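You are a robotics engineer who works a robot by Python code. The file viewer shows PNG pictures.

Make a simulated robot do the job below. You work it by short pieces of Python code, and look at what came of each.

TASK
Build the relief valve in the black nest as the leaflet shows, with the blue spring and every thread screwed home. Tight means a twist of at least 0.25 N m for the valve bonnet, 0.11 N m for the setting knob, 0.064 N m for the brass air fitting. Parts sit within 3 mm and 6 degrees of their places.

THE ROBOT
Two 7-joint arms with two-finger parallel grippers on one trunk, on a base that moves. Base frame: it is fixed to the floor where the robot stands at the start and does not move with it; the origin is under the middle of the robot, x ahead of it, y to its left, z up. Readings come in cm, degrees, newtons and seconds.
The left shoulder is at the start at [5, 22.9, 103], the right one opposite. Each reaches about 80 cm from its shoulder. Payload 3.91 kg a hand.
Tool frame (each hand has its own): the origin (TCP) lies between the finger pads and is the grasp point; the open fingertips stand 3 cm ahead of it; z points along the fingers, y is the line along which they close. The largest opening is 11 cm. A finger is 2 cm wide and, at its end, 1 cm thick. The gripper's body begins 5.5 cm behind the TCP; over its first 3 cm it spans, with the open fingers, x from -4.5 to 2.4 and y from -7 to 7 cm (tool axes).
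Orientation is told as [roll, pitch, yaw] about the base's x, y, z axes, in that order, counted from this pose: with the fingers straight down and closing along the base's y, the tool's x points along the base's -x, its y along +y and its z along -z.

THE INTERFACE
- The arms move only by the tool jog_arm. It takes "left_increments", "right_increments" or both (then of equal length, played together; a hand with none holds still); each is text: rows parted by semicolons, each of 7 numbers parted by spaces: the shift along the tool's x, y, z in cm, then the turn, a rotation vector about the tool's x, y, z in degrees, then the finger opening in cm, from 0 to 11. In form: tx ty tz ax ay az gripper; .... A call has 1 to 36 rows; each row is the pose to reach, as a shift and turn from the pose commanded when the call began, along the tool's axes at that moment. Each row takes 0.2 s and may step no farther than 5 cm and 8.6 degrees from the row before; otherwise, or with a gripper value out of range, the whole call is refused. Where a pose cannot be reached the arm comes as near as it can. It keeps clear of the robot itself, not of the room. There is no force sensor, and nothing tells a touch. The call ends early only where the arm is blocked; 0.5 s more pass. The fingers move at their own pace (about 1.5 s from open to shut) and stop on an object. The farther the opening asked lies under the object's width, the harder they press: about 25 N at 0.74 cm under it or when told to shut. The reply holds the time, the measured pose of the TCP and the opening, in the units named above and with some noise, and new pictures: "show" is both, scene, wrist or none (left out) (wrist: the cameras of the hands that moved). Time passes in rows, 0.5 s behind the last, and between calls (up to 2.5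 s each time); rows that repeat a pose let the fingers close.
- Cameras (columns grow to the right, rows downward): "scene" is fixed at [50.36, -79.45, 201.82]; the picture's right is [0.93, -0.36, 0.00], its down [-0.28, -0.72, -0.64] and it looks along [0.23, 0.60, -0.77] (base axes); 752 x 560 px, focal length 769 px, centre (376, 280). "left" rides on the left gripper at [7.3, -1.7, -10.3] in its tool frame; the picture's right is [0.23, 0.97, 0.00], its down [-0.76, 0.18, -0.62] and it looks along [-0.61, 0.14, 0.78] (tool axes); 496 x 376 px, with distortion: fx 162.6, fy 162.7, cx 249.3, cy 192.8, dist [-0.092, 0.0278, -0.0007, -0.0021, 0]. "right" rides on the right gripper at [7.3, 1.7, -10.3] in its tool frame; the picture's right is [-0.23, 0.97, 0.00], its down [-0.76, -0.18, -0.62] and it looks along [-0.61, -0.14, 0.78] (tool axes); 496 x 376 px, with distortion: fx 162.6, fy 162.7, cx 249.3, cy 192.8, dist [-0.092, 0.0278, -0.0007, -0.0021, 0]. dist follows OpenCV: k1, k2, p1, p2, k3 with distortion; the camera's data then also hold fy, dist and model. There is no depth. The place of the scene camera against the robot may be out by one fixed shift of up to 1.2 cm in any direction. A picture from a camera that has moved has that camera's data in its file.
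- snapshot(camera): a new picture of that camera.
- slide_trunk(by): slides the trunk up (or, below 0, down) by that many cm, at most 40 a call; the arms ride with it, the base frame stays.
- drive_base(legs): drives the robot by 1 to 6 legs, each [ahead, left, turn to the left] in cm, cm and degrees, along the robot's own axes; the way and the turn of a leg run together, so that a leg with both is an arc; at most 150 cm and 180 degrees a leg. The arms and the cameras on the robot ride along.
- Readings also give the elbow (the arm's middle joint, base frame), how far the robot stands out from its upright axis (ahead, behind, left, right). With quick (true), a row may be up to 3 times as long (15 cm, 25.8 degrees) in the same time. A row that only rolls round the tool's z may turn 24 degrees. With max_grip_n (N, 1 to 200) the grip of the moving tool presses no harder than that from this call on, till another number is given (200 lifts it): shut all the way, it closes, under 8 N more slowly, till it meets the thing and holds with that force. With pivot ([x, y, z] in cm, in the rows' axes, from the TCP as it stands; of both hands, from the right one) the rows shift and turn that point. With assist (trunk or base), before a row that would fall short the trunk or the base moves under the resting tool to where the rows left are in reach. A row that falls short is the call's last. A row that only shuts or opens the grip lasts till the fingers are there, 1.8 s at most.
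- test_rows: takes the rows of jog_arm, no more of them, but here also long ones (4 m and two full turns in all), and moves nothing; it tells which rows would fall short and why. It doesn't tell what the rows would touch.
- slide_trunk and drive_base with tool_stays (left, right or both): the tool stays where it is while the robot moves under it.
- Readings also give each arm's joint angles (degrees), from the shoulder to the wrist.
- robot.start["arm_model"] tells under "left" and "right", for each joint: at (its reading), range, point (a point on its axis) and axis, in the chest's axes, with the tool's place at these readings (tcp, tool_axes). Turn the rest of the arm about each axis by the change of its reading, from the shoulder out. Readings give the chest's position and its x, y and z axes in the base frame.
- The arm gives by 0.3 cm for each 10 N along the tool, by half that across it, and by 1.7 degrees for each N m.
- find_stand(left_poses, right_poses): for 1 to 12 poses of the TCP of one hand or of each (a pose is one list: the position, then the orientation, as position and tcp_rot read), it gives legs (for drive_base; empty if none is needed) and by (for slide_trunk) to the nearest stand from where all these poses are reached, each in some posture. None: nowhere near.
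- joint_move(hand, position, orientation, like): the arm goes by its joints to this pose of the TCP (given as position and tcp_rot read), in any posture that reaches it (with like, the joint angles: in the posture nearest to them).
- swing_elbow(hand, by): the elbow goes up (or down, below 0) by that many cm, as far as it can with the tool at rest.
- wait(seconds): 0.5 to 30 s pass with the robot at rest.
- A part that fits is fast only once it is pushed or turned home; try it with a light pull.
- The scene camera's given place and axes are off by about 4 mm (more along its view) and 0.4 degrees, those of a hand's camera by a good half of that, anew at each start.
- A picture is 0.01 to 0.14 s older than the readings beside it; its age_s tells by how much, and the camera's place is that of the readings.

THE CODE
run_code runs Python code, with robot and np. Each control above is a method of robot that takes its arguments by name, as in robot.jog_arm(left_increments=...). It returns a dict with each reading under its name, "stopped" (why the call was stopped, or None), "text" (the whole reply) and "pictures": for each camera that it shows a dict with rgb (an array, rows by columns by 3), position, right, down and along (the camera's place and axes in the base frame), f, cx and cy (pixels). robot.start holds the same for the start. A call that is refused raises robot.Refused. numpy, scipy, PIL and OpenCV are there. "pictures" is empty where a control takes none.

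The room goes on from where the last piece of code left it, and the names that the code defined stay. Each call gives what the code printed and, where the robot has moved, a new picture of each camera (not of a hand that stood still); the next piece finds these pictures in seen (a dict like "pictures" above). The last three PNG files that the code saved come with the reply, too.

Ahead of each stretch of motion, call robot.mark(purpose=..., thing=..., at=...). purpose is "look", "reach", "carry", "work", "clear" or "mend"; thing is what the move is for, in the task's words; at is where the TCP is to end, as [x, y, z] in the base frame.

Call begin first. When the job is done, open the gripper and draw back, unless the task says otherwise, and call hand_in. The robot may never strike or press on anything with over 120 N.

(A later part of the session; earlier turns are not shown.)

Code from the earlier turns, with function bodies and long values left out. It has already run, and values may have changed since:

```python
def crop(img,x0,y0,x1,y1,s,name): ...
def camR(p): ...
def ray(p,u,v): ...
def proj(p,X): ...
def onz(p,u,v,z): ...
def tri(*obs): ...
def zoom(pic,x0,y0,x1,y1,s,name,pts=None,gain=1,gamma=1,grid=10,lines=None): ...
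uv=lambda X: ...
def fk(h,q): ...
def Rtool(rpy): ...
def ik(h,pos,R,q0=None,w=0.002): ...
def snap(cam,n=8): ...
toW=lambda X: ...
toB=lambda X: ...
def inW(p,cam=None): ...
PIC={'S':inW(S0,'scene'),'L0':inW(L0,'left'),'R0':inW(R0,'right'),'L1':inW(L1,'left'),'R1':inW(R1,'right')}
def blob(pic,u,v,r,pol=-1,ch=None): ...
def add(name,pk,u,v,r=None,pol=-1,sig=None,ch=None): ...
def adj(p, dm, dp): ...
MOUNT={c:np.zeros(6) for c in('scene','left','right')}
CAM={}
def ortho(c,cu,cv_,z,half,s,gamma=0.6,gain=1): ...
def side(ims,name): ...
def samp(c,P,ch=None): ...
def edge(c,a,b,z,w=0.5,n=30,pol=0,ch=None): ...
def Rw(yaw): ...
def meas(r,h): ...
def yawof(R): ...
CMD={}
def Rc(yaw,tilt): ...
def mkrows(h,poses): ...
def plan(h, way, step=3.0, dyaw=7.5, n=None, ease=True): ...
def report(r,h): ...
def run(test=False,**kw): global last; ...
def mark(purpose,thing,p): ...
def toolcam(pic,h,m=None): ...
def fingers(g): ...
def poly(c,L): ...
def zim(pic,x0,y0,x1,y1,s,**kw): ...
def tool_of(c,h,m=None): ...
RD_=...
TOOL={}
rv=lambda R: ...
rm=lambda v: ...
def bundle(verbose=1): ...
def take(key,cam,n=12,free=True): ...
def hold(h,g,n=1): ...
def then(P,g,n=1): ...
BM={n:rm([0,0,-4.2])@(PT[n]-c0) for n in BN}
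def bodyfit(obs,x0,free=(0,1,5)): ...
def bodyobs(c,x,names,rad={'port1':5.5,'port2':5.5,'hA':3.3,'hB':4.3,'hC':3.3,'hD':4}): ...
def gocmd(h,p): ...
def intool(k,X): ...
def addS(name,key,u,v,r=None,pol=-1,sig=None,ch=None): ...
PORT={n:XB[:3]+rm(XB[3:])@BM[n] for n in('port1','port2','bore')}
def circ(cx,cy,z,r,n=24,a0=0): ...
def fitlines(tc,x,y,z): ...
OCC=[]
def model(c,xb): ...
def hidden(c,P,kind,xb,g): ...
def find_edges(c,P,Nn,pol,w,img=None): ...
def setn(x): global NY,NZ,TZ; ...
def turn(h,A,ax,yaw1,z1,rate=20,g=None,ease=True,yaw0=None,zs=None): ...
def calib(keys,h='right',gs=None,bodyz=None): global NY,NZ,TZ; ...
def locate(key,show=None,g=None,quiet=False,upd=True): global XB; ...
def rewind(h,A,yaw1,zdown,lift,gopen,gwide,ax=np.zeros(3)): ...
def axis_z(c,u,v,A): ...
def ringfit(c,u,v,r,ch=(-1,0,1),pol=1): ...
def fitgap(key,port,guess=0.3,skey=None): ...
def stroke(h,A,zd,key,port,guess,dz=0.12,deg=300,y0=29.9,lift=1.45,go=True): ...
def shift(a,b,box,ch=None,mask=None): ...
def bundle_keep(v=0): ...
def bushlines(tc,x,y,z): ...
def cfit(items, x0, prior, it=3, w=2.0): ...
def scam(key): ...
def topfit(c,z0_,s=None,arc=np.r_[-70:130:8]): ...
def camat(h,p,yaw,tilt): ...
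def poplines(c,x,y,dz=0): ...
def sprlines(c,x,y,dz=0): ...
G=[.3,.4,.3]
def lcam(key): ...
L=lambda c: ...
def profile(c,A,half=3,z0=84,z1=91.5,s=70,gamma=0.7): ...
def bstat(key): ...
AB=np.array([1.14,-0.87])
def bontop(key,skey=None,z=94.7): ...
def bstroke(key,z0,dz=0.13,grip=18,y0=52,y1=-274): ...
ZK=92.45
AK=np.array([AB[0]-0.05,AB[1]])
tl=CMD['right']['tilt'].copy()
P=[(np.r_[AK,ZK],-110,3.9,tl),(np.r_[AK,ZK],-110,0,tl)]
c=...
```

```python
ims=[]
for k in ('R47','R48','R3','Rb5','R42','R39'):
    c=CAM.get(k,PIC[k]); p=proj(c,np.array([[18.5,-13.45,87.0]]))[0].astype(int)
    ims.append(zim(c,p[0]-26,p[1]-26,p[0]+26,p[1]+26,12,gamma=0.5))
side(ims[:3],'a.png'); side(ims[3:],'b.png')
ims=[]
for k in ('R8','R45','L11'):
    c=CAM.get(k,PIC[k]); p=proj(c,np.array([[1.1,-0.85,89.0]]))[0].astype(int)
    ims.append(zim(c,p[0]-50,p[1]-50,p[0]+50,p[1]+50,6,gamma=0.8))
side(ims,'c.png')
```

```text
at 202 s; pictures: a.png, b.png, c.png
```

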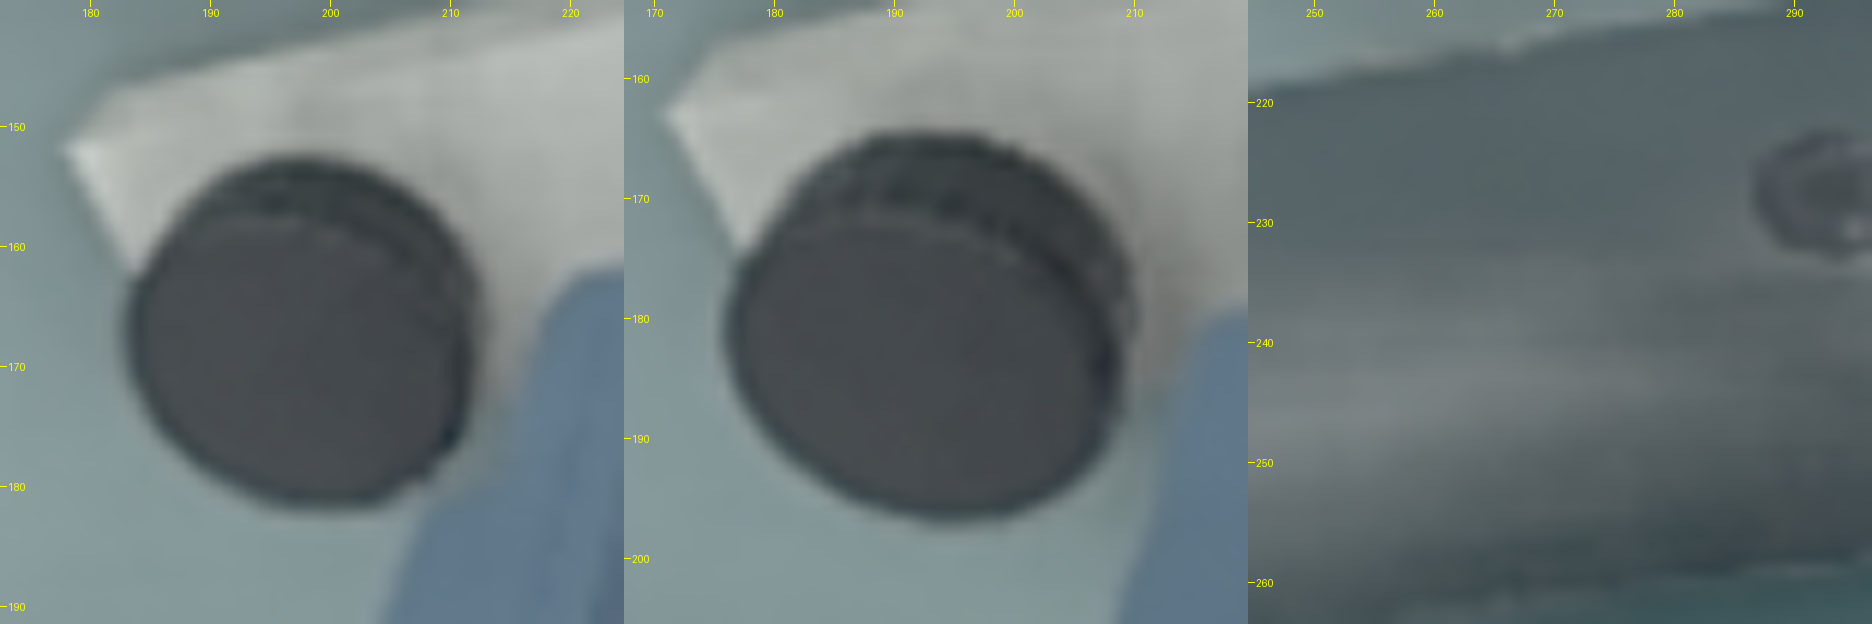

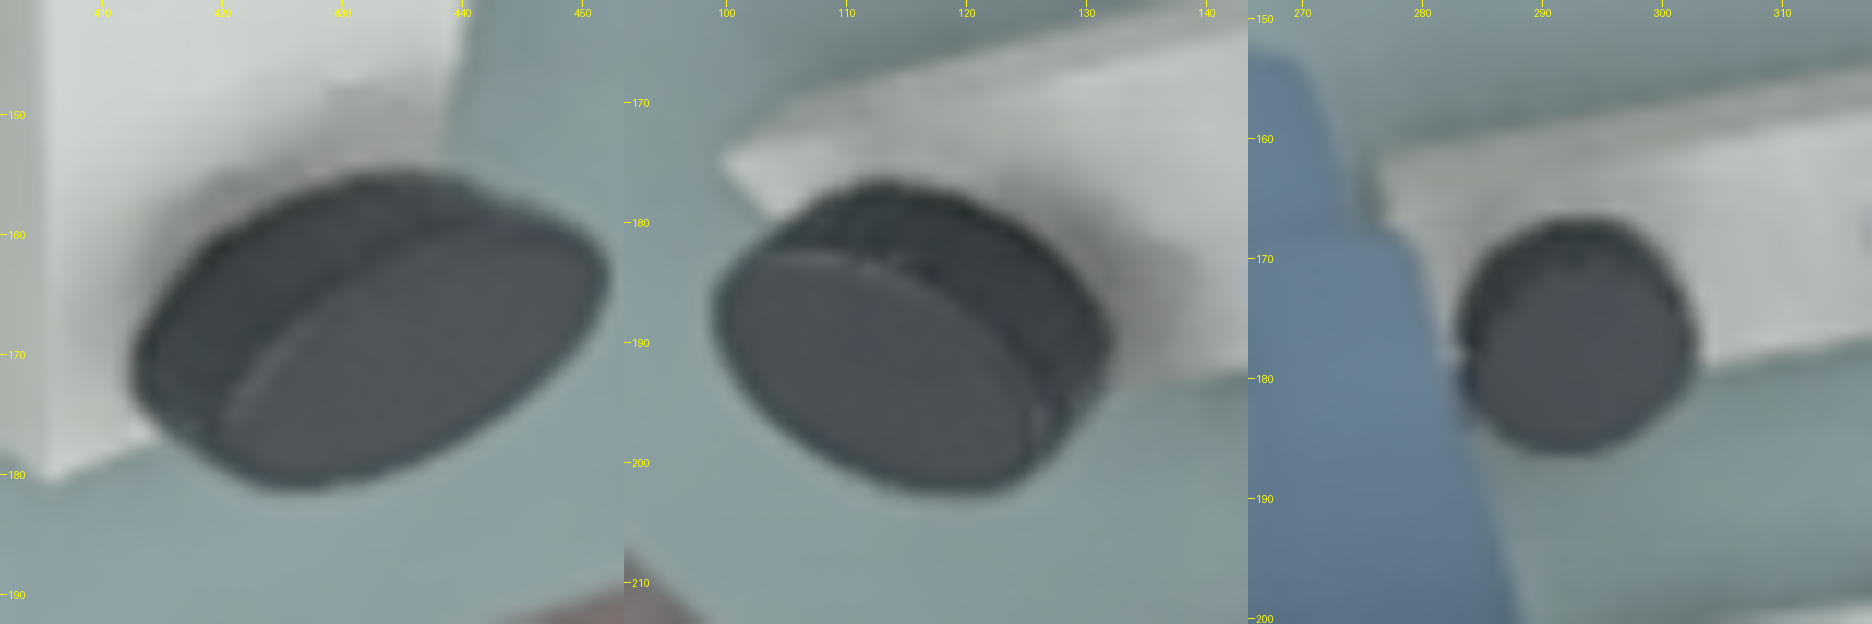

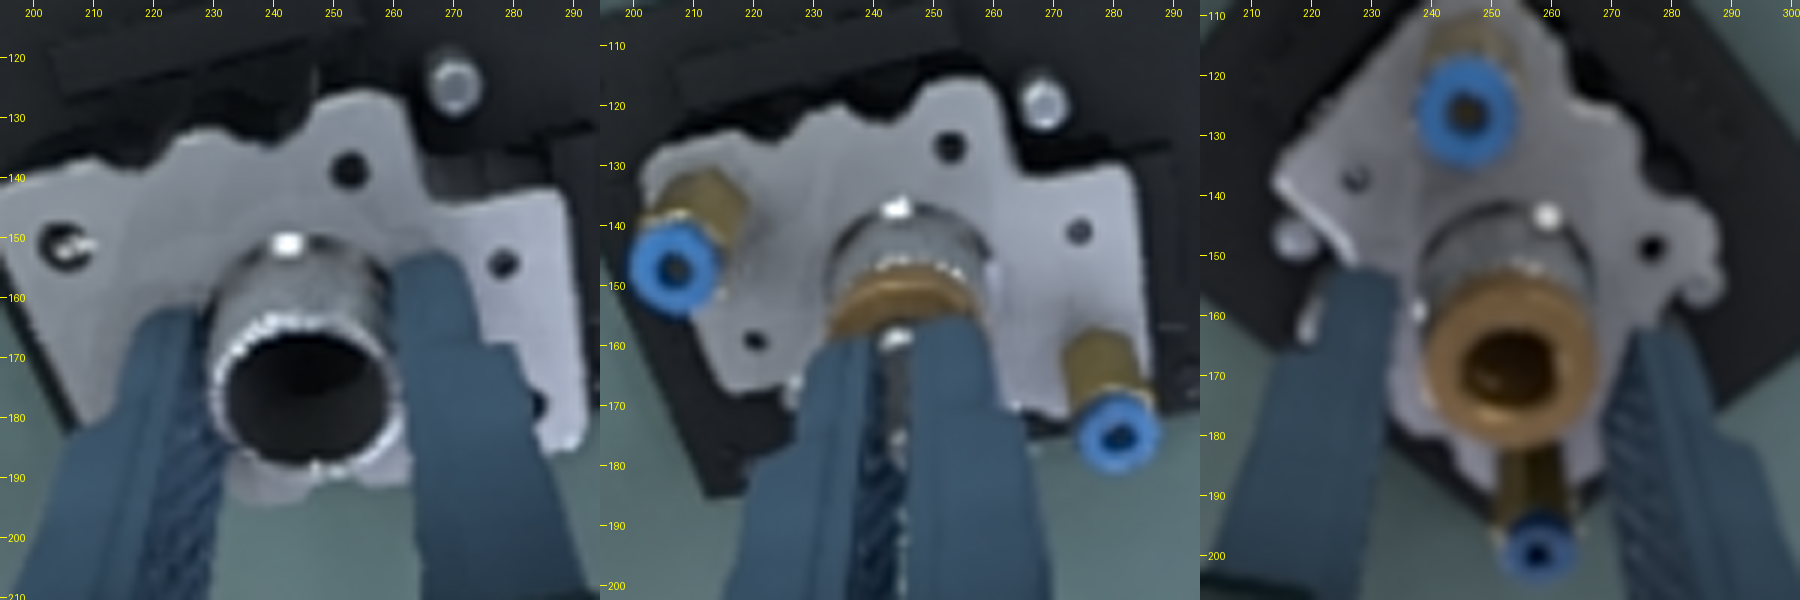

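```python
def az(c,A): return np.degrees(np.arctan2(*(np.array(A[:2])-c['position'][:2])[::-1]))
A0=(18.5,-13.45)
def kitems(keys):
    it=[]
    for k in keys:
        c=CAM[k]; a=az(c,A0)
        it.append((c,lambda x:([x[0],x[1],x[2]],x[3]),a+np.r_[-80:81:8],1,G))
        it.append((c,lambda x:([x[0],x[1],x[4]],x[3]),a+180+np.r_[-70:71:8],1,G))
    return it
xk=cfit(kitems(['R47','R48','Rb5','R42','R41','R10','Rb1','Rb0','S']),[18.5,-13.45,87.6,1.48,86.5],[1,1,1,.3,1],it=4,w=2)
for ks in (['R47','Rb5'],['R48','S'],['R42','Rb5'],['R47','Rb0']):
    cfit(kitems(ks),xk,[1,1,1,.3,1],it=3,w=1.5)
side([profile(CAM[k],xk[:2],half=3,z0=84,z1=90,s=70,gamma=0.5) for k in ('Rb5','R42','R10','R48')],'a.png')
```

```text
cfit [ 18.443 -13.512  87.884   1.447  86.652] [(21, 0.1), (18, 0.09), (21, 1.2), (18, 0.81), (21, 0.21), (18, 0.41), (21, 0.4), (18, 0.36), (21, 0.29), (18, 0.5), (21, 0.2), (18, 0.24), (21, 0.1), (18, 0.1), (7, 0.8), (18, 0.6), (21, 0.2), (18, 0.4)]
cfit [ 18.5   -13.523  87.837   1.446  86.575] [(21, 0.1), (18, 0.16), (21, 0.1), (18, 0.15)]
cfit [ 18.515 -13.496  87.664   1.469  86.478] [(21, 0.09), (18, 0.21), (21, 0.3), (18, 0.6)]
cfit [ 18.604 -13.685  87.741   1.452  86.485] [(21, 0.2), (18, 0.21), (21, 0.19), (18, 0.3)]
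cfit [ 18.514 -13.564  87.728   1.473  86.525] [(21, 0.09), (18, 0.1), (8, 0.09), (18, 0.15)]
at 202 s; pictures: a.png
```

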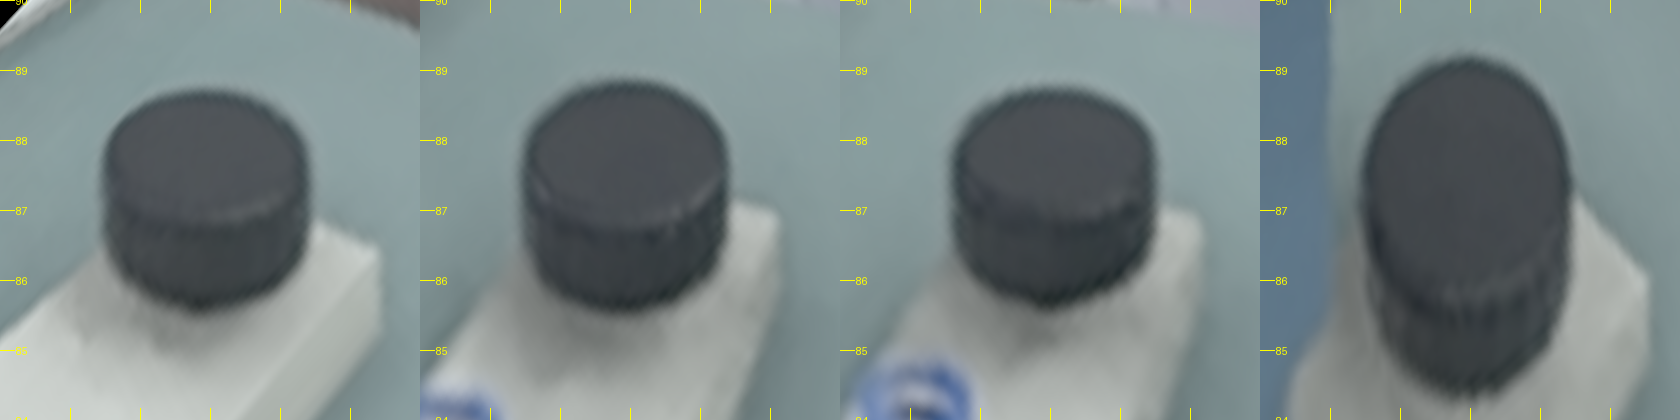

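```python
KN=np.array([18.5,-13.53])
c=CMD['right']; tl=c['tilt'].copy()
mark('clear','valve bonnet',[c['p'][0],c['p'][1],99.0])
P=[(c['p'].copy(),-149,5.0,tl),(c['p'].copy(),-149,5.0,tl),(c['p']+[0,0,1.0],-148,5.0,tl),(c['p']+[0,0,3.2],-142,5.0,tl),(c['p']+[0,0,5.6],-128,5.0,tl),(c['p']+[0.1,-0.05,7.2],-108,5.0,tl)]
pts=[((2.6,-1.9,100.3),-87),((5.6,-4.1,100.3),-66),((9.0,-6.6,99.8),-46),((12.3,-9.0,98.9),-27),((15.2,-11.2,97.6),-11),((17.4,-12.8,95.9),0),((18.4,-13.5,94.0),4),((18.55,-13.62,92.6),5),((18.55,-13.62,92.2),5)]
P2=[(np.array(p,float),y,4.4,tl) for p,y in pts]
run(right=P+P2,test=True)
```

```text
every row is in reach
at 202 s; pictures: scene
```

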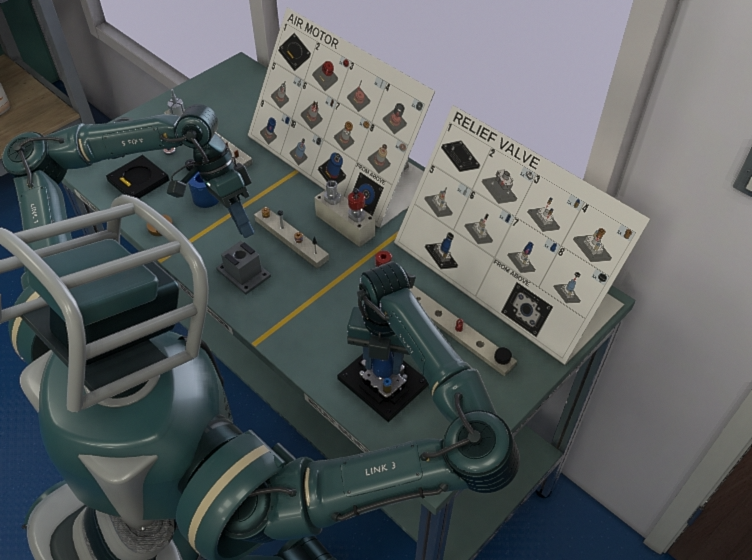

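```python
c=CMD['right']; tl=c['tilt'].copy(); p0=c['p'].copy()
mark('clear','valve bonnet',p0+[0,0,6.4])
P=[(p0,-149.5,5.0,tl),(p0+[0,0,0.8],-149,5.0,tl),(p0+[0,0,2.8],-142,5.0,tl),(p0+[0,0,5.0],-134,5.0,tl),(p0+[0,0,6.4],-126,5.0,tl)]
P=[(p0,-150,5.0,tl)]+P[1:]
r=run(right=P)
bstat('Rb7'); bontop('Rb7',z=94.43)
mark('reach','setting knob',[18.55,-13.62,92.2])
pts=[((1.6,-1.2,99.5),-117),((3.2,-2.4,99.9),-98),((5.9,-4.3,99.9),-77),((9.0,-6.6,99.5),-56),((12.2,-9.0,98.7),-35),((15.1,-11.1,97.5),-16),((17.3,-12.7,95.9),-2),((18.4,-13.5,94.0),4),((18.55,-13.62,92.7),5),((18.55,-13.62,92.2),5)]
r=run(right=[(np.array(p,float),y,4.4,tl) for p,y in pts],quick=True)
take('Rk0','right')
xk0=cfit(kitems(['Rk0']),[18.5,-13.53,87.8,1.46,86.55],[1,1,.05,.05,.1],it=4,w=2)
side([zim(CAM['Rb7'],170,80,330,230,5,gamma=0.6),zim(CAM['Rk0'],170,80,330,230,5,gamma=0.6)],'a.png')
```

```text
right cmd [ 1.09 -0.87 98.83] -126.0 | off [-0.01 -0.03  0.08] [0.2  0.25 0.1 ] open 4.95 q [117.4, 41.3, -94.7, 110.4, -66.0, 95.6, 15.2] chest 103.22 t 203.6 
Rb7 tool [ 1.313 -0.892 98.963] [   0.     -0.09 -125.93] -read [0.12 0.06 0.04] body [ 1.16 -0.82 -1.32] n 158 68 mad [0.21, 0.11]
   load 0.13 slip px [-6.612  2.583] bore in tool [-0.018 -0.162  8.789]
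cfit [94.477  0.463] [(24, 0.15), (19, 0.1)]
right cmd [ 18.55 -13.62  92.2 ] 5.0 | off [-0.09 -0.02  0.04] [-0.09 -0.08 -0.  ] open 4.35 q [98.9, 39.1, -89.8, 69.8, -85.8, 97.8, -154.1] chest 103.22 t 206.0 
cfit [ 18.458 -13.467  87.794   1.456  86.569] [(21, 0.1), (18, 0.09)]
at 206 s; pictures: scene, right, a.png
```

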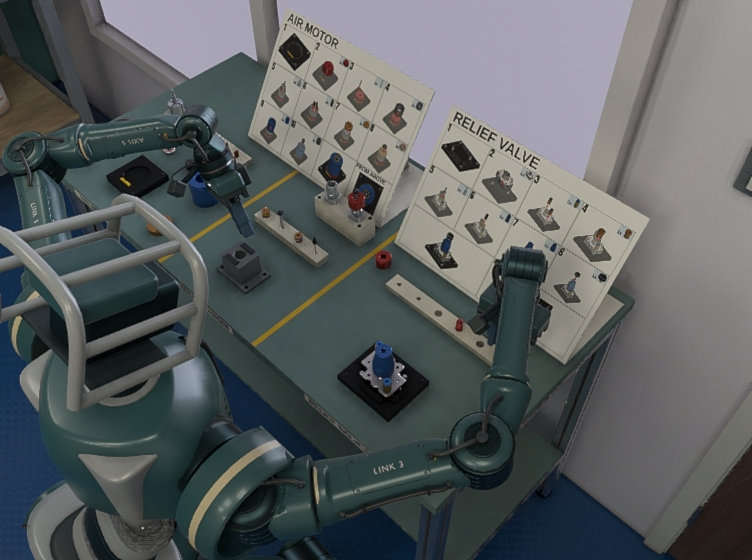

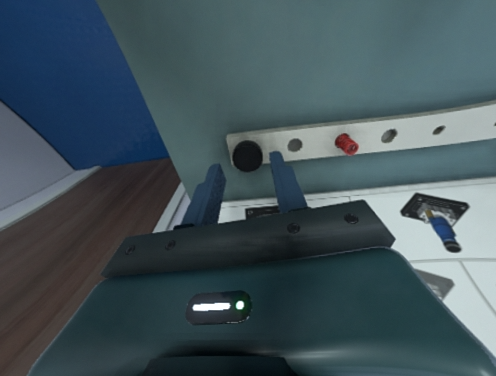

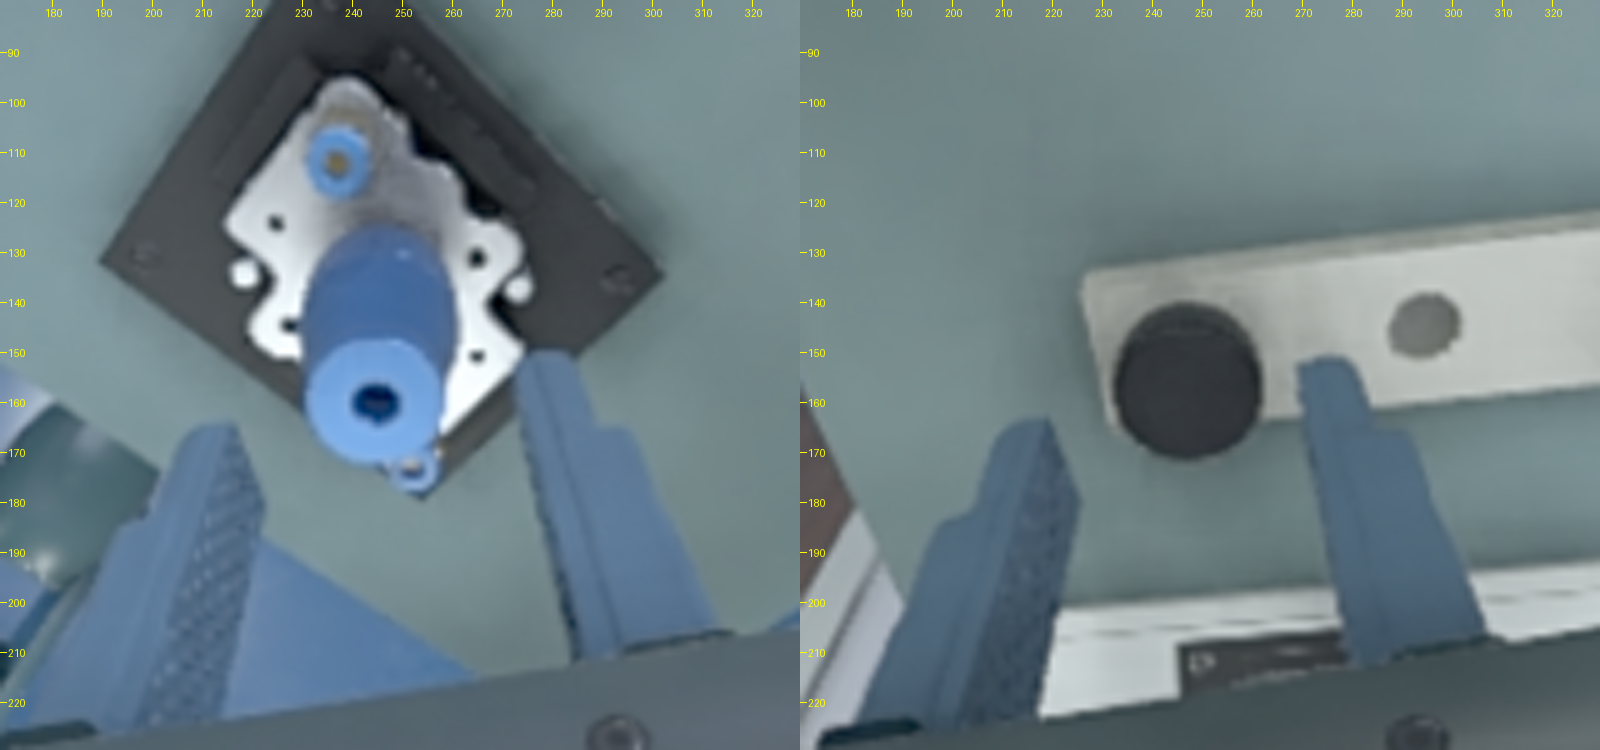

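```python
def knob_in_tool(key,x0,prior=(1,1,.5,.03,.5),top_only=False,excl=None):
    tc=toolcam(CAM[key] if False else adj(PIC[key],MOUNT['right'],np.zeros(6)),'right',MOUNT['right']); tc=dict(tc); tc['f32']=PIC[key]['f32']
    a=az(tc,x0); 
    it=[(tc,lambda x:([x[0],x[1],x[2]],x[3]),a+np.r_[-80:81:8],1,G),(tc,lambda x:([x[0],x[1],x[2]+x[4]],x[3]),a+180+np.r_[-70:71:8],1,G)]
    return cfit(it,x0,prior,it=4,w=1.5),tc
x,tc=knob_in_tool('Rk0',[0,0,4.45,1.46,1.23],prior=(1,1,.1,.01,.1))
x,tc=knob_in_tool('Rk0',[0,0,4.45,1.46,1.23],prior=(1,1,1,.001,.5))
print(tool_of(CAM['Rk0'],'right',MOUNT['right'])[0],RD_['Rk0'][0])
side([zim(CAM['Rk0'],395,185,475,260,12,gamma=0.8)],'a.png')
```

```text
cfit [0.097 0.107 4.451 1.46  1.211] [(21, 0.11), (18, 0.02)]
cfit [0.097 0.107 4.451 1.46  1.211] [(21, 0.1), (18, 0.02)]
[ 18.547 -13.542  92.223] [ 18.456 -13.637  92.24 ]
at 206 s; pictures: a.png
```

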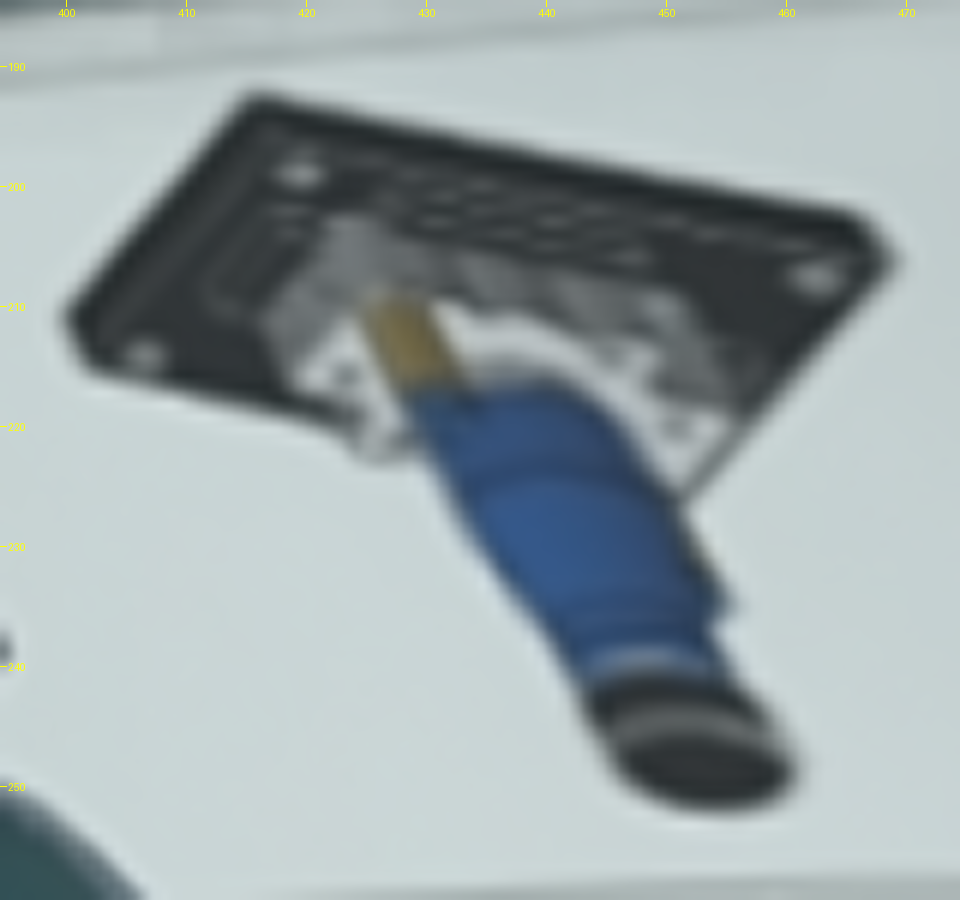

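```python
c=CMD['right']; tl=c['tilt'].copy()
d=Rw(5)@np.array([0.08,0.09,0])
pk=np.r_[c['p'][:2]+d[:2],89.35]
print(d,pk)
mark('reach','setting knob',pk)
P=plan('right',[dict(p=pk,g=3.7)],step=1.2)
r=run(right=P)
take('Rk1','right')
x,tc=knob_in_tool('Rk1',[0,0,1.6,1.46,1.21],prior=(1,1,1,.001,.1))
side([zim(CAM['Rk1'],190,120,310,230,7,gamma=0.6)],'a.png')
```

```text
[-0.088  0.083  0.   ] [ 18.462 -13.537  89.35 ]
right cmd [ 18.46 -13.54  89.35] 5.0 | off [-0.12 -0.    0.01] [-0.08 -0.18 -0.  ] open 3.73 q [96.1, 39.8, -90.4, 71.5, -87.0, 94.8, -153.4] chest 103.22 t 207.7 
cfit [ 0.071 -0.014  1.518  1.46   1.15 ] [(21, 0.11), (18, 0.11)]
at 208 s; pictures: scene, right, a.png
```

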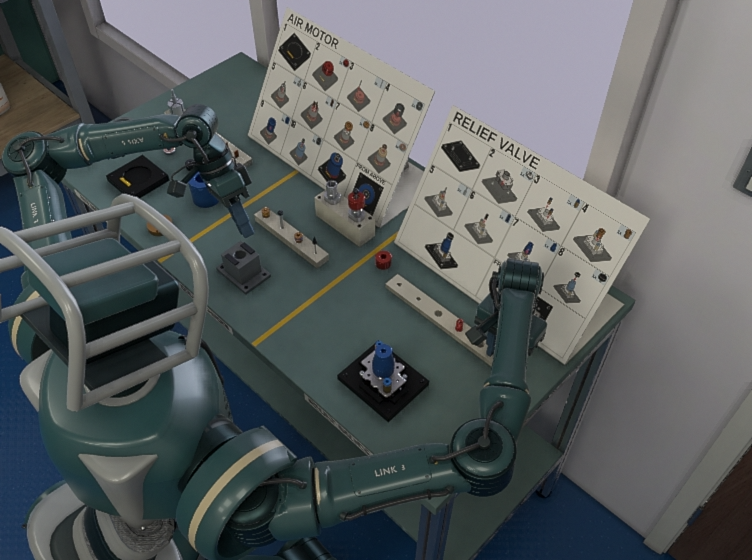

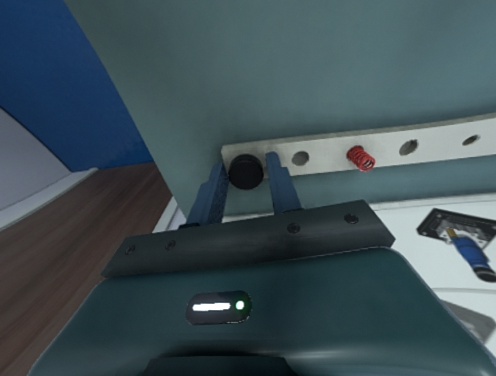

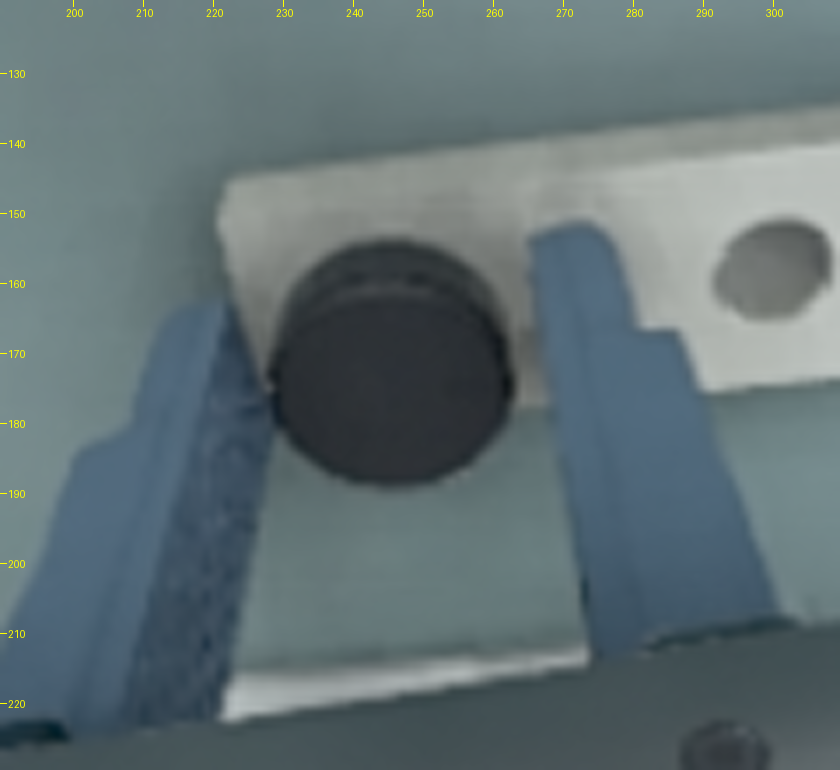

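```python
r=run(right=hold('right',0,2),max_grip_n=16)
take('Rk2','right',free=False)
x,tc=knob_in_tool('Rk2',[0,0,1.55,1.46,1.2],prior=(1,1,1,.001,.1))
assert 2.4<r['right_opening']<3.1
c=CMD['right']; p0=c['p'].copy(); tl=c['tilt'].copy()
pa=np.r_[AB-(Rw(50)@np.r_[x[:2],0])[:2],100.6]
mark('carry','setting knob',pa)
way=[(p0+[0,0,0.4],5),(p0+[0,0,1.3],5),(p0+[0,0,2.7],5),(p0+[-0.2,0.1,4.8],6),(p0+[-1.2,0.8,7.4],9),(p0+[-3.2,2.3,9.7],15),(p0+[-5.9,4.3,11.3],22),(p0+[-8.9,6.5,12.2],29),(p0+[-11.9,8.7,12.5],36),(p0+[-14.5,10.6,12.4],42),(pa+[1.1,-0.8,0.7],47),(pa+[0.25,-0.18,0.25],49.5),(pa,50)]
r=run(right=[(p,y,0,tl) for p,y in way])
take('Rk3','right'); take('Lk3','left'); take('Sk3','scene',n=16)
x,tc=knob_in_tool('Rk3',[0,0,1.55,1.46,1.2],prior=(1,1,1,.001,.1))
side([zim(CAM['Rk3'],190,90,310,220,6,gamma=0.6),zim(CAM['Lk3'],30,85,130,150,11,gamma=0.6)],'a.png')
```

```text
right cmd [ 18.46 -13.54  89.35] 5.0 | off [-0.12 -0.    0.  ] [-0.08 -0.18 -0.  ] open 2.85 q [96.1, 39.8, -90.4, 71.5, -87.0, 94.8, -153.4] chest 103.22 t 208.7 
cfit [ 0.068 -0.026  1.505  1.46   1.165] [(21, 0.13), (18, 0.09)]
right cmd [  1.16  -0.8  100.6 ] 50.0 | off [-0.16  0.14  0.05] [ 0.36  0.13 -0.2 ] open 2.85 q [108.1, 40.1, -80.4, 108.5, -69.3, 105.2, -157.5] chest 102.91 t 211.7 
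cfit [ 0.066 -0.019  1.502  1.46   1.128] [(21, 0.08), (17, 0.19)]
at 212 s; pictures: scene, right, a.png
```

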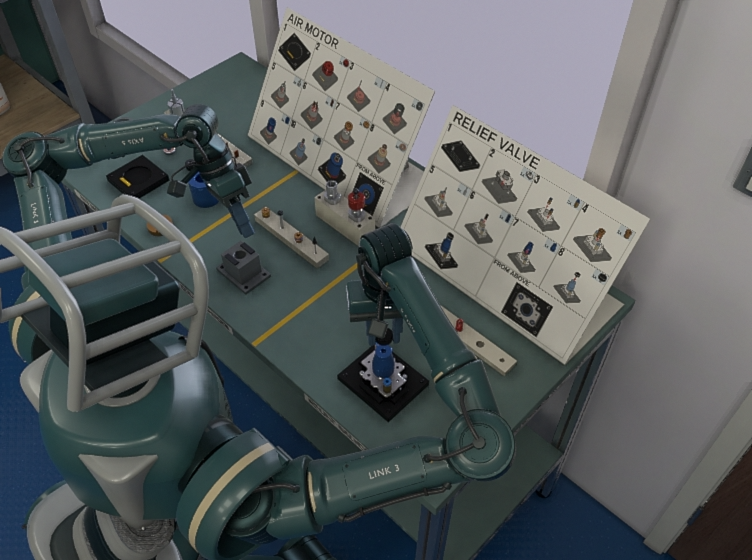

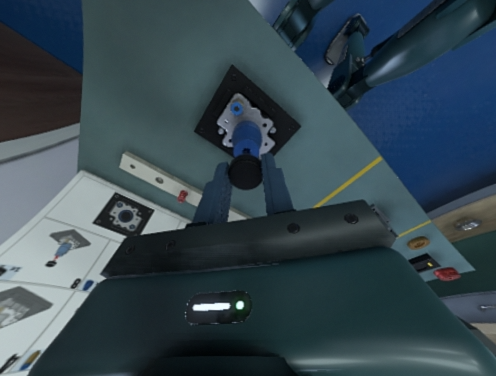

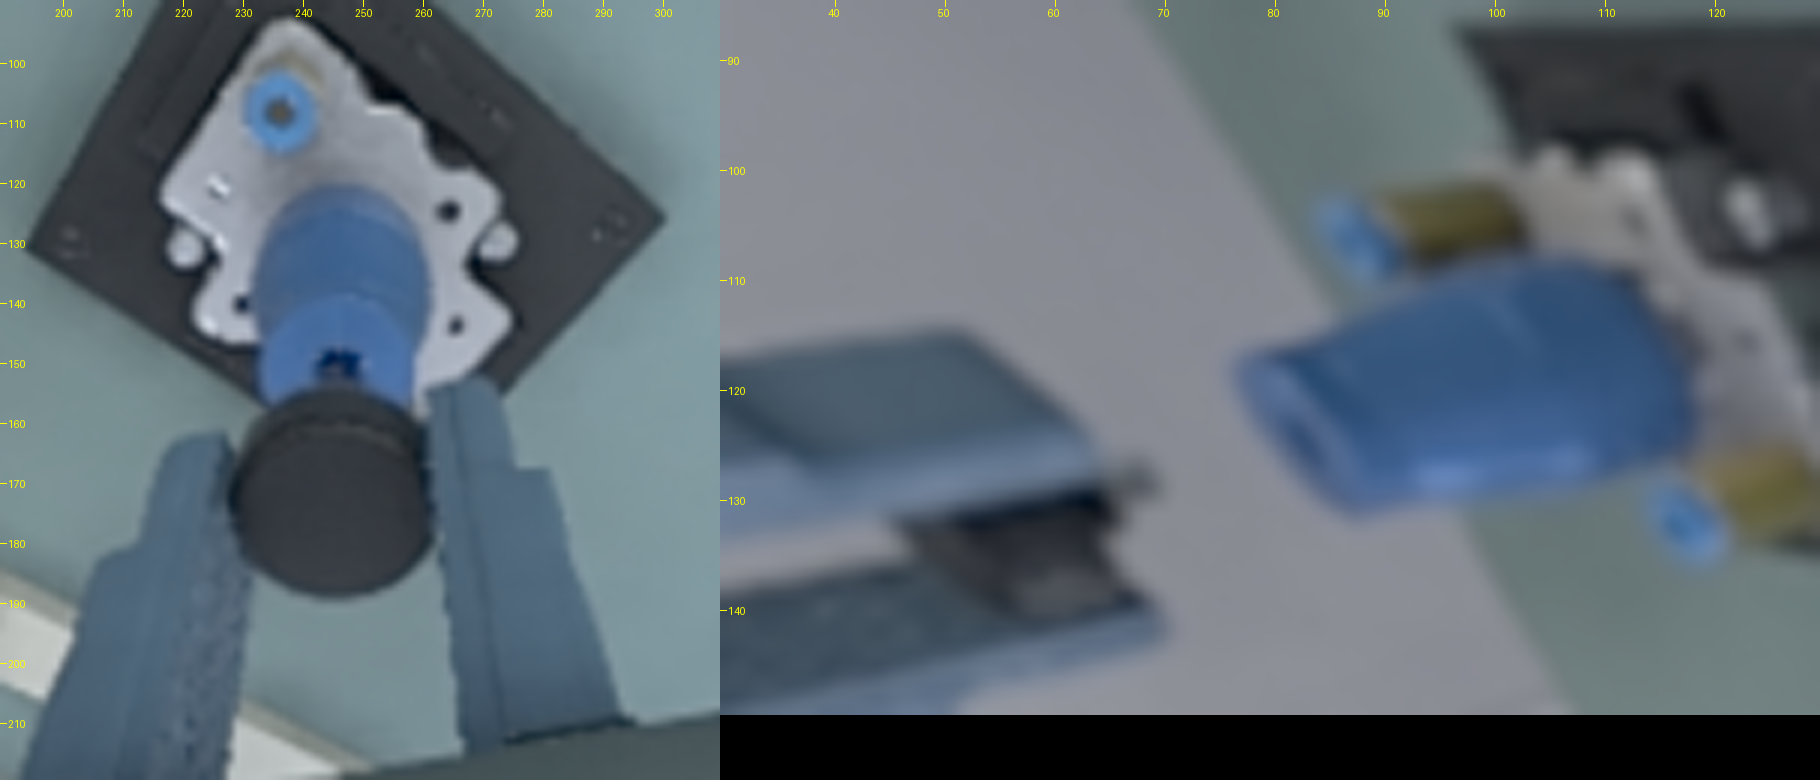

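```python
print(OCC)
locate('Rk3'); print('hole in tool',intool('Rk3',np.r_[PORT['bore'][:2],94.45]),PORT['bore'])
c=CAM['Rk3']; T=TOOL['Rk3']
def tw(P): return T[0]+np.array(P)@T[1].T
A=PORT['bore']
lines=[proj(c,circ(A[0],A[1],94.45,0.45)),proj(c,circ(A[0],A[1],94.45,1.385))]
a=zim(c,228,132,264,166,24,gamma=0.5)
b=zim(c,228,132,264,166,24,gamma=0.5,lines=lines+[proj(c,tw(circ(0.066,-0.02,4.6,0.35)))])
side([a,b],'a.png')
lc=lcam('Lk3')
side([profile(lc,A,half=3,z0=92,z1=101,s=90,gamma=0.7),profile(scam('Sk3'),A,half=3,z0=92,z1=101,s=90,gamma=0.6)],'b.png')
print(T[0],tw([0.066,-0.02,1.5]))
```

```text
[(np.float64(3.3741503863356996), np.float64(2.185841190183511), 0.9, 91.0), (np.float64(-1.1519663493253036), np.float64(-3.86968707894237), 0.9, 91.0), (1.11, -0.81, 2.0, 97.0)]
Rk3 tool [  1.087  -0.725 100.665] [ 0.09  0.04 49.82] -read [ 0.06 -0.03 -0.01] body [ 1.08 -0.82 -1.28] n 152 71 mad [0.15, 0.1]
hole in tool [ 0.073 -0.068  6.215] [ 1.081 -0.822 90.174]
left tie [0.489 0.027] [0.369 0.045]
scene tie -0.05286683764370537 0.10680721223474166 72 0.1
[  1.087  -0.725 100.665] [ 1.057 -0.787 99.165]
at 212 s; pictures: a.png, b.png
```

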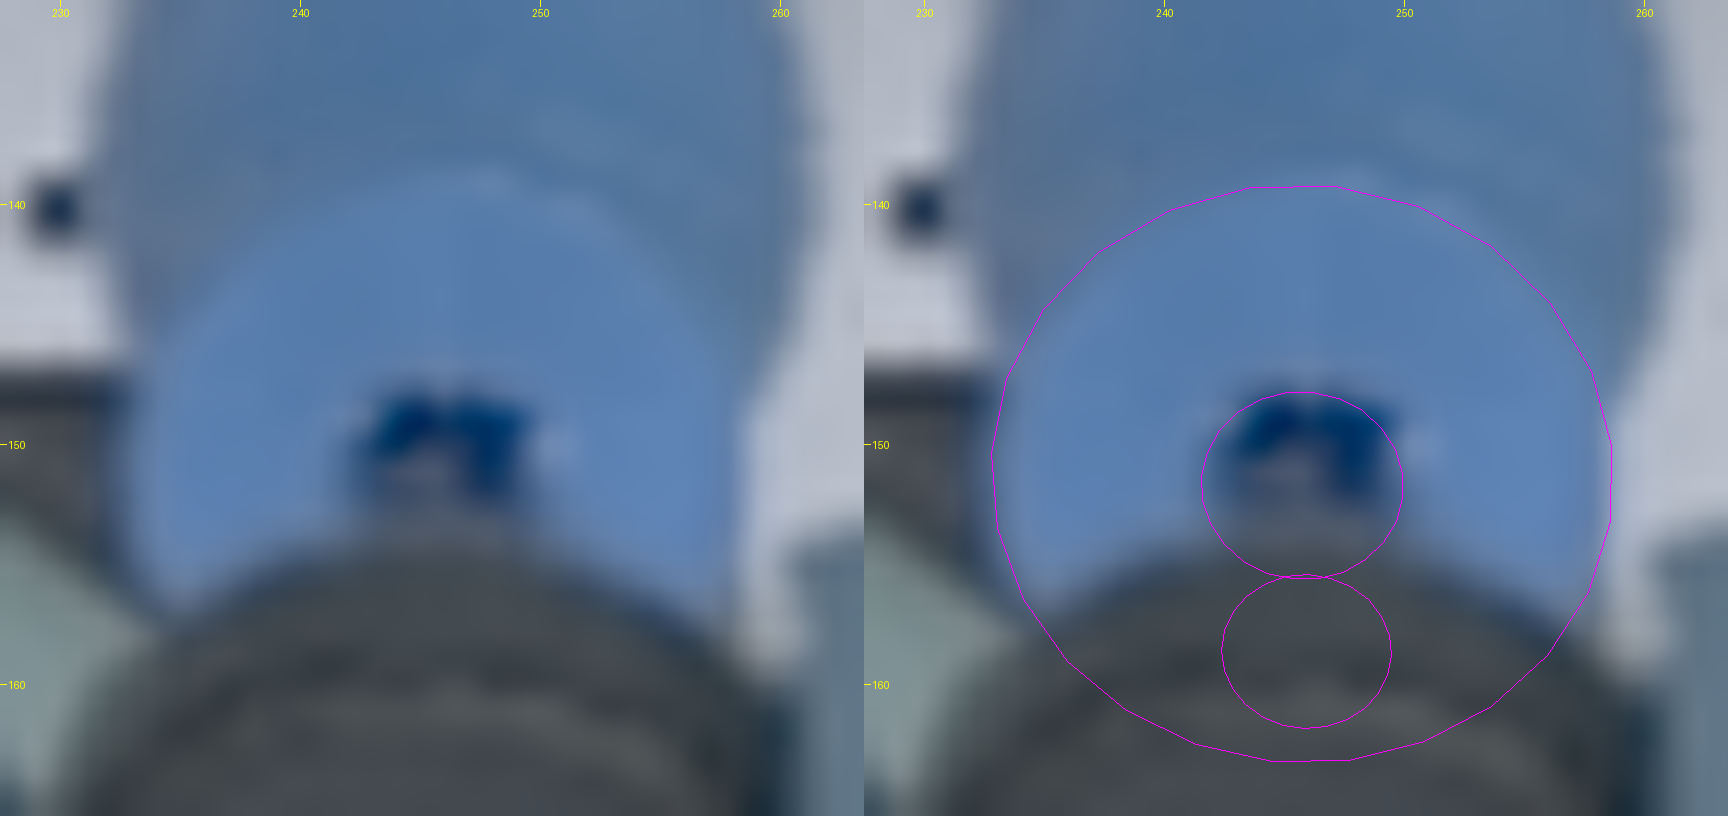

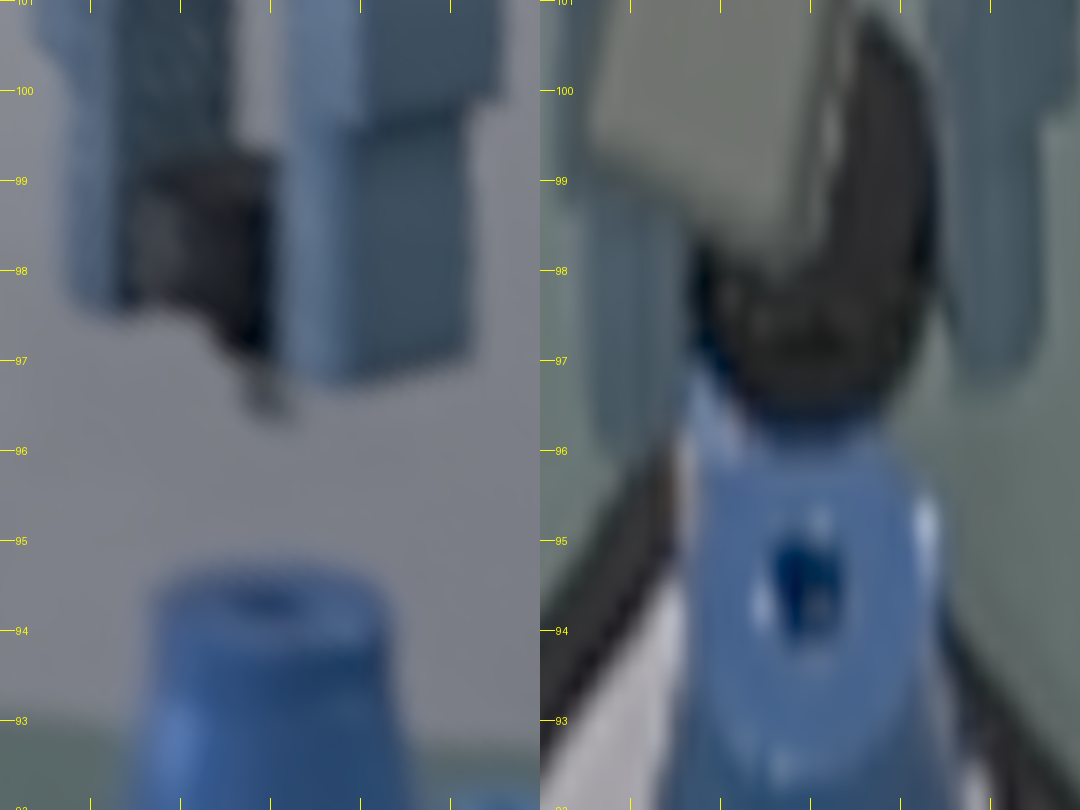

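```python
axk=np.array([0.066,-0.02,0])
c=CMD['right']
pb=np.r_[c['p'][:2]+[0.02,-0.03],98.85]
mark('carry','setting knob',[pb[0],pb[1],98.1])
r=run(right=plan('right',[dict(p=pb)],step=0.8))
def kstat(key,show=True):
    take(key,'right',free=False); locate(key); T=TOOL[key]
    x,tc=knob_in_tool(key,[axk[0],axk[1],1.5,1.46,1.14],prior=(1,1,1,.001,.1))
    top=T[0]+T[1]@x[:3]
    print('  load',round(T[0][2]-CMD['right']['p'][2],2),'hole in tool',intool(key,np.r_[PORT['bore'][:2],94.45]),'knob top',top.round(3),'lag',round((yawof(T[1])[2]-CMD['right']['yaw']+180)%360-180,2))
    if show:
        take('L'+key,'left'); lc=lcam('L'+key)
        side([zim(CAM[key],205,110,290,205,8,gamma=0.6),profile(lc,PORT['bore'],half=3,z0=92,z1=100.4,s=90,gamma=0.7)],'a.png')
    return top
kstat('Rk4')
```

```text
right cmd [ 1.18 -0.83 98.85] 50.0 | off [-0.13 -0.06 -0.07] [ 0.36  0.13 -0.3 ] open 2.85 q [106.2, 40.9, -81.1, 110.2, -71.2, 103.6, -157.3] chest 102.91 t 212.8 
Rk4 tool [ 1.165 -0.869 98.844] [ 0.16 -0.01 49.74] -read [0.02 0.05 0.07] body [ 1.07 -0.84 -1.22] n 143 71 mad [0.17, 0.1]
cfit [ 0.052 -0.019  1.526  1.46   1.087] [(21, 0.1), (17, 0.11)]
  load -0.01 hole in tool [0.041 0.077 4.394] knob top [ 1.144 -0.919 97.318] lag -0.26
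left tie [0.618 0.05 ] [ 0.51  -0.005]
at 213 s; pictures: scene, right, a.png
```

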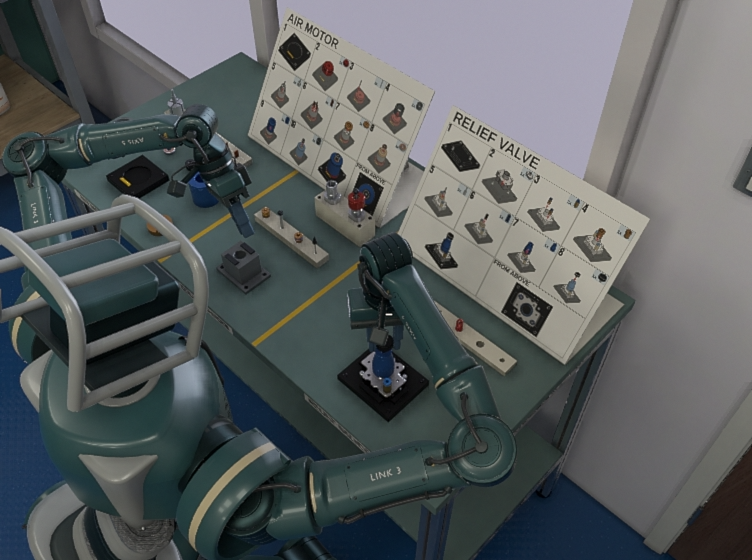

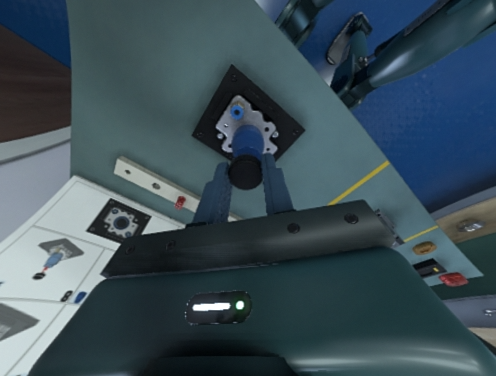

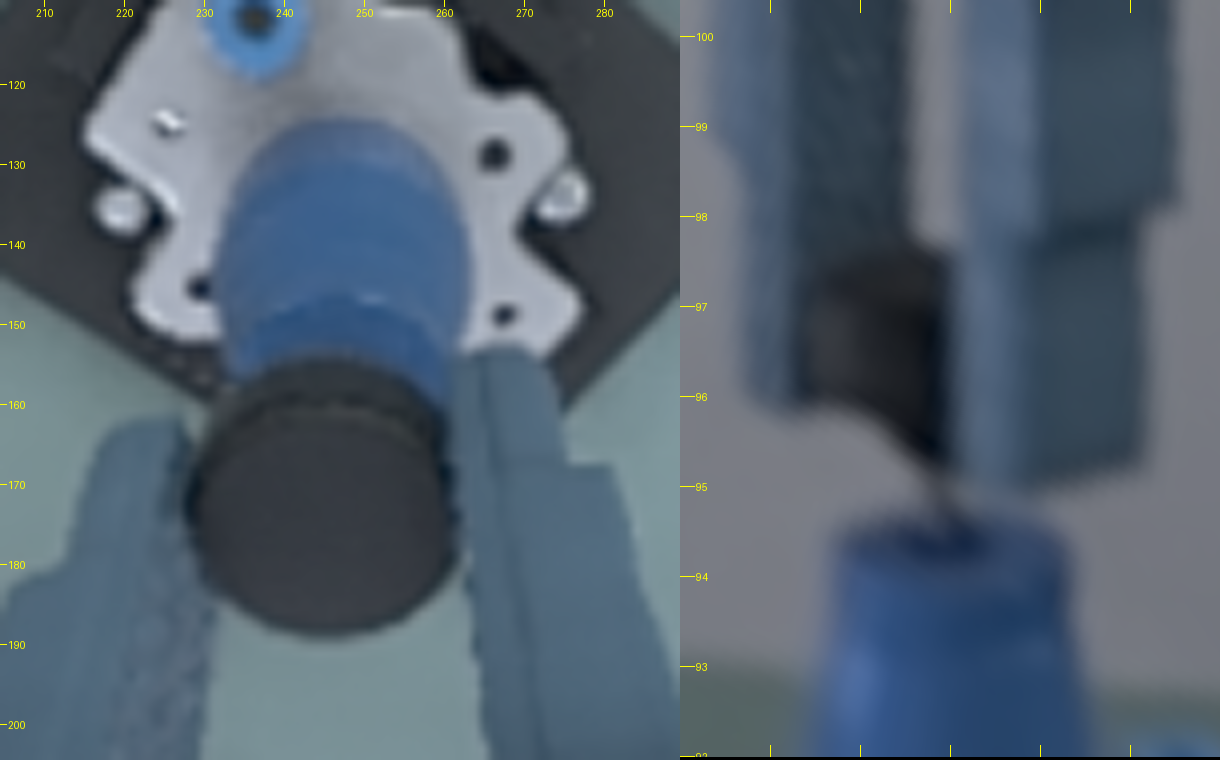

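```python
c=CMD['right']
pc=np.r_[c['p'][:2]+[-0.04,0.04],98.1]
P=[(np.r_[pc[:2],z],50,0,c['tilt'].copy()) for z in (98.75,98.55,98.35,98.2,98.1)]
r=run(right=P)
kstat('Rk5')
```

```text
right cmd [ 1.14 -0.79 98.1 ] 50.0 | off [-0.08  0.18  0.18] [ 0.38 -0.01 -0.2 ] open 2.85 q [105.5, 41.1, -81.4, 111.0, -72.0, 102.9, -157.0] chest 102.91 t 214.0 
Rk5 tool [ 1.087 -0.749 98.254] [-0.04 -0.04 49.82] -read [-0.06 -0.1   0.01] body [ 1.06 -0.83 -0.91] n 137 70 mad [0.19, 0.1]
cfit [-0.064 -0.043  1.681  1.46   1.122] [(21, 0.11), (15, 0.11)]
  load 0.15 hole in tool [ 0.081 -0.025  3.804] knob top [ 1.163 -0.727 96.573] lag -0.18
left tie [ 0.308 -0.133] [0.809 0.633]
at 214 s; pictures: scene, right, a.png
```

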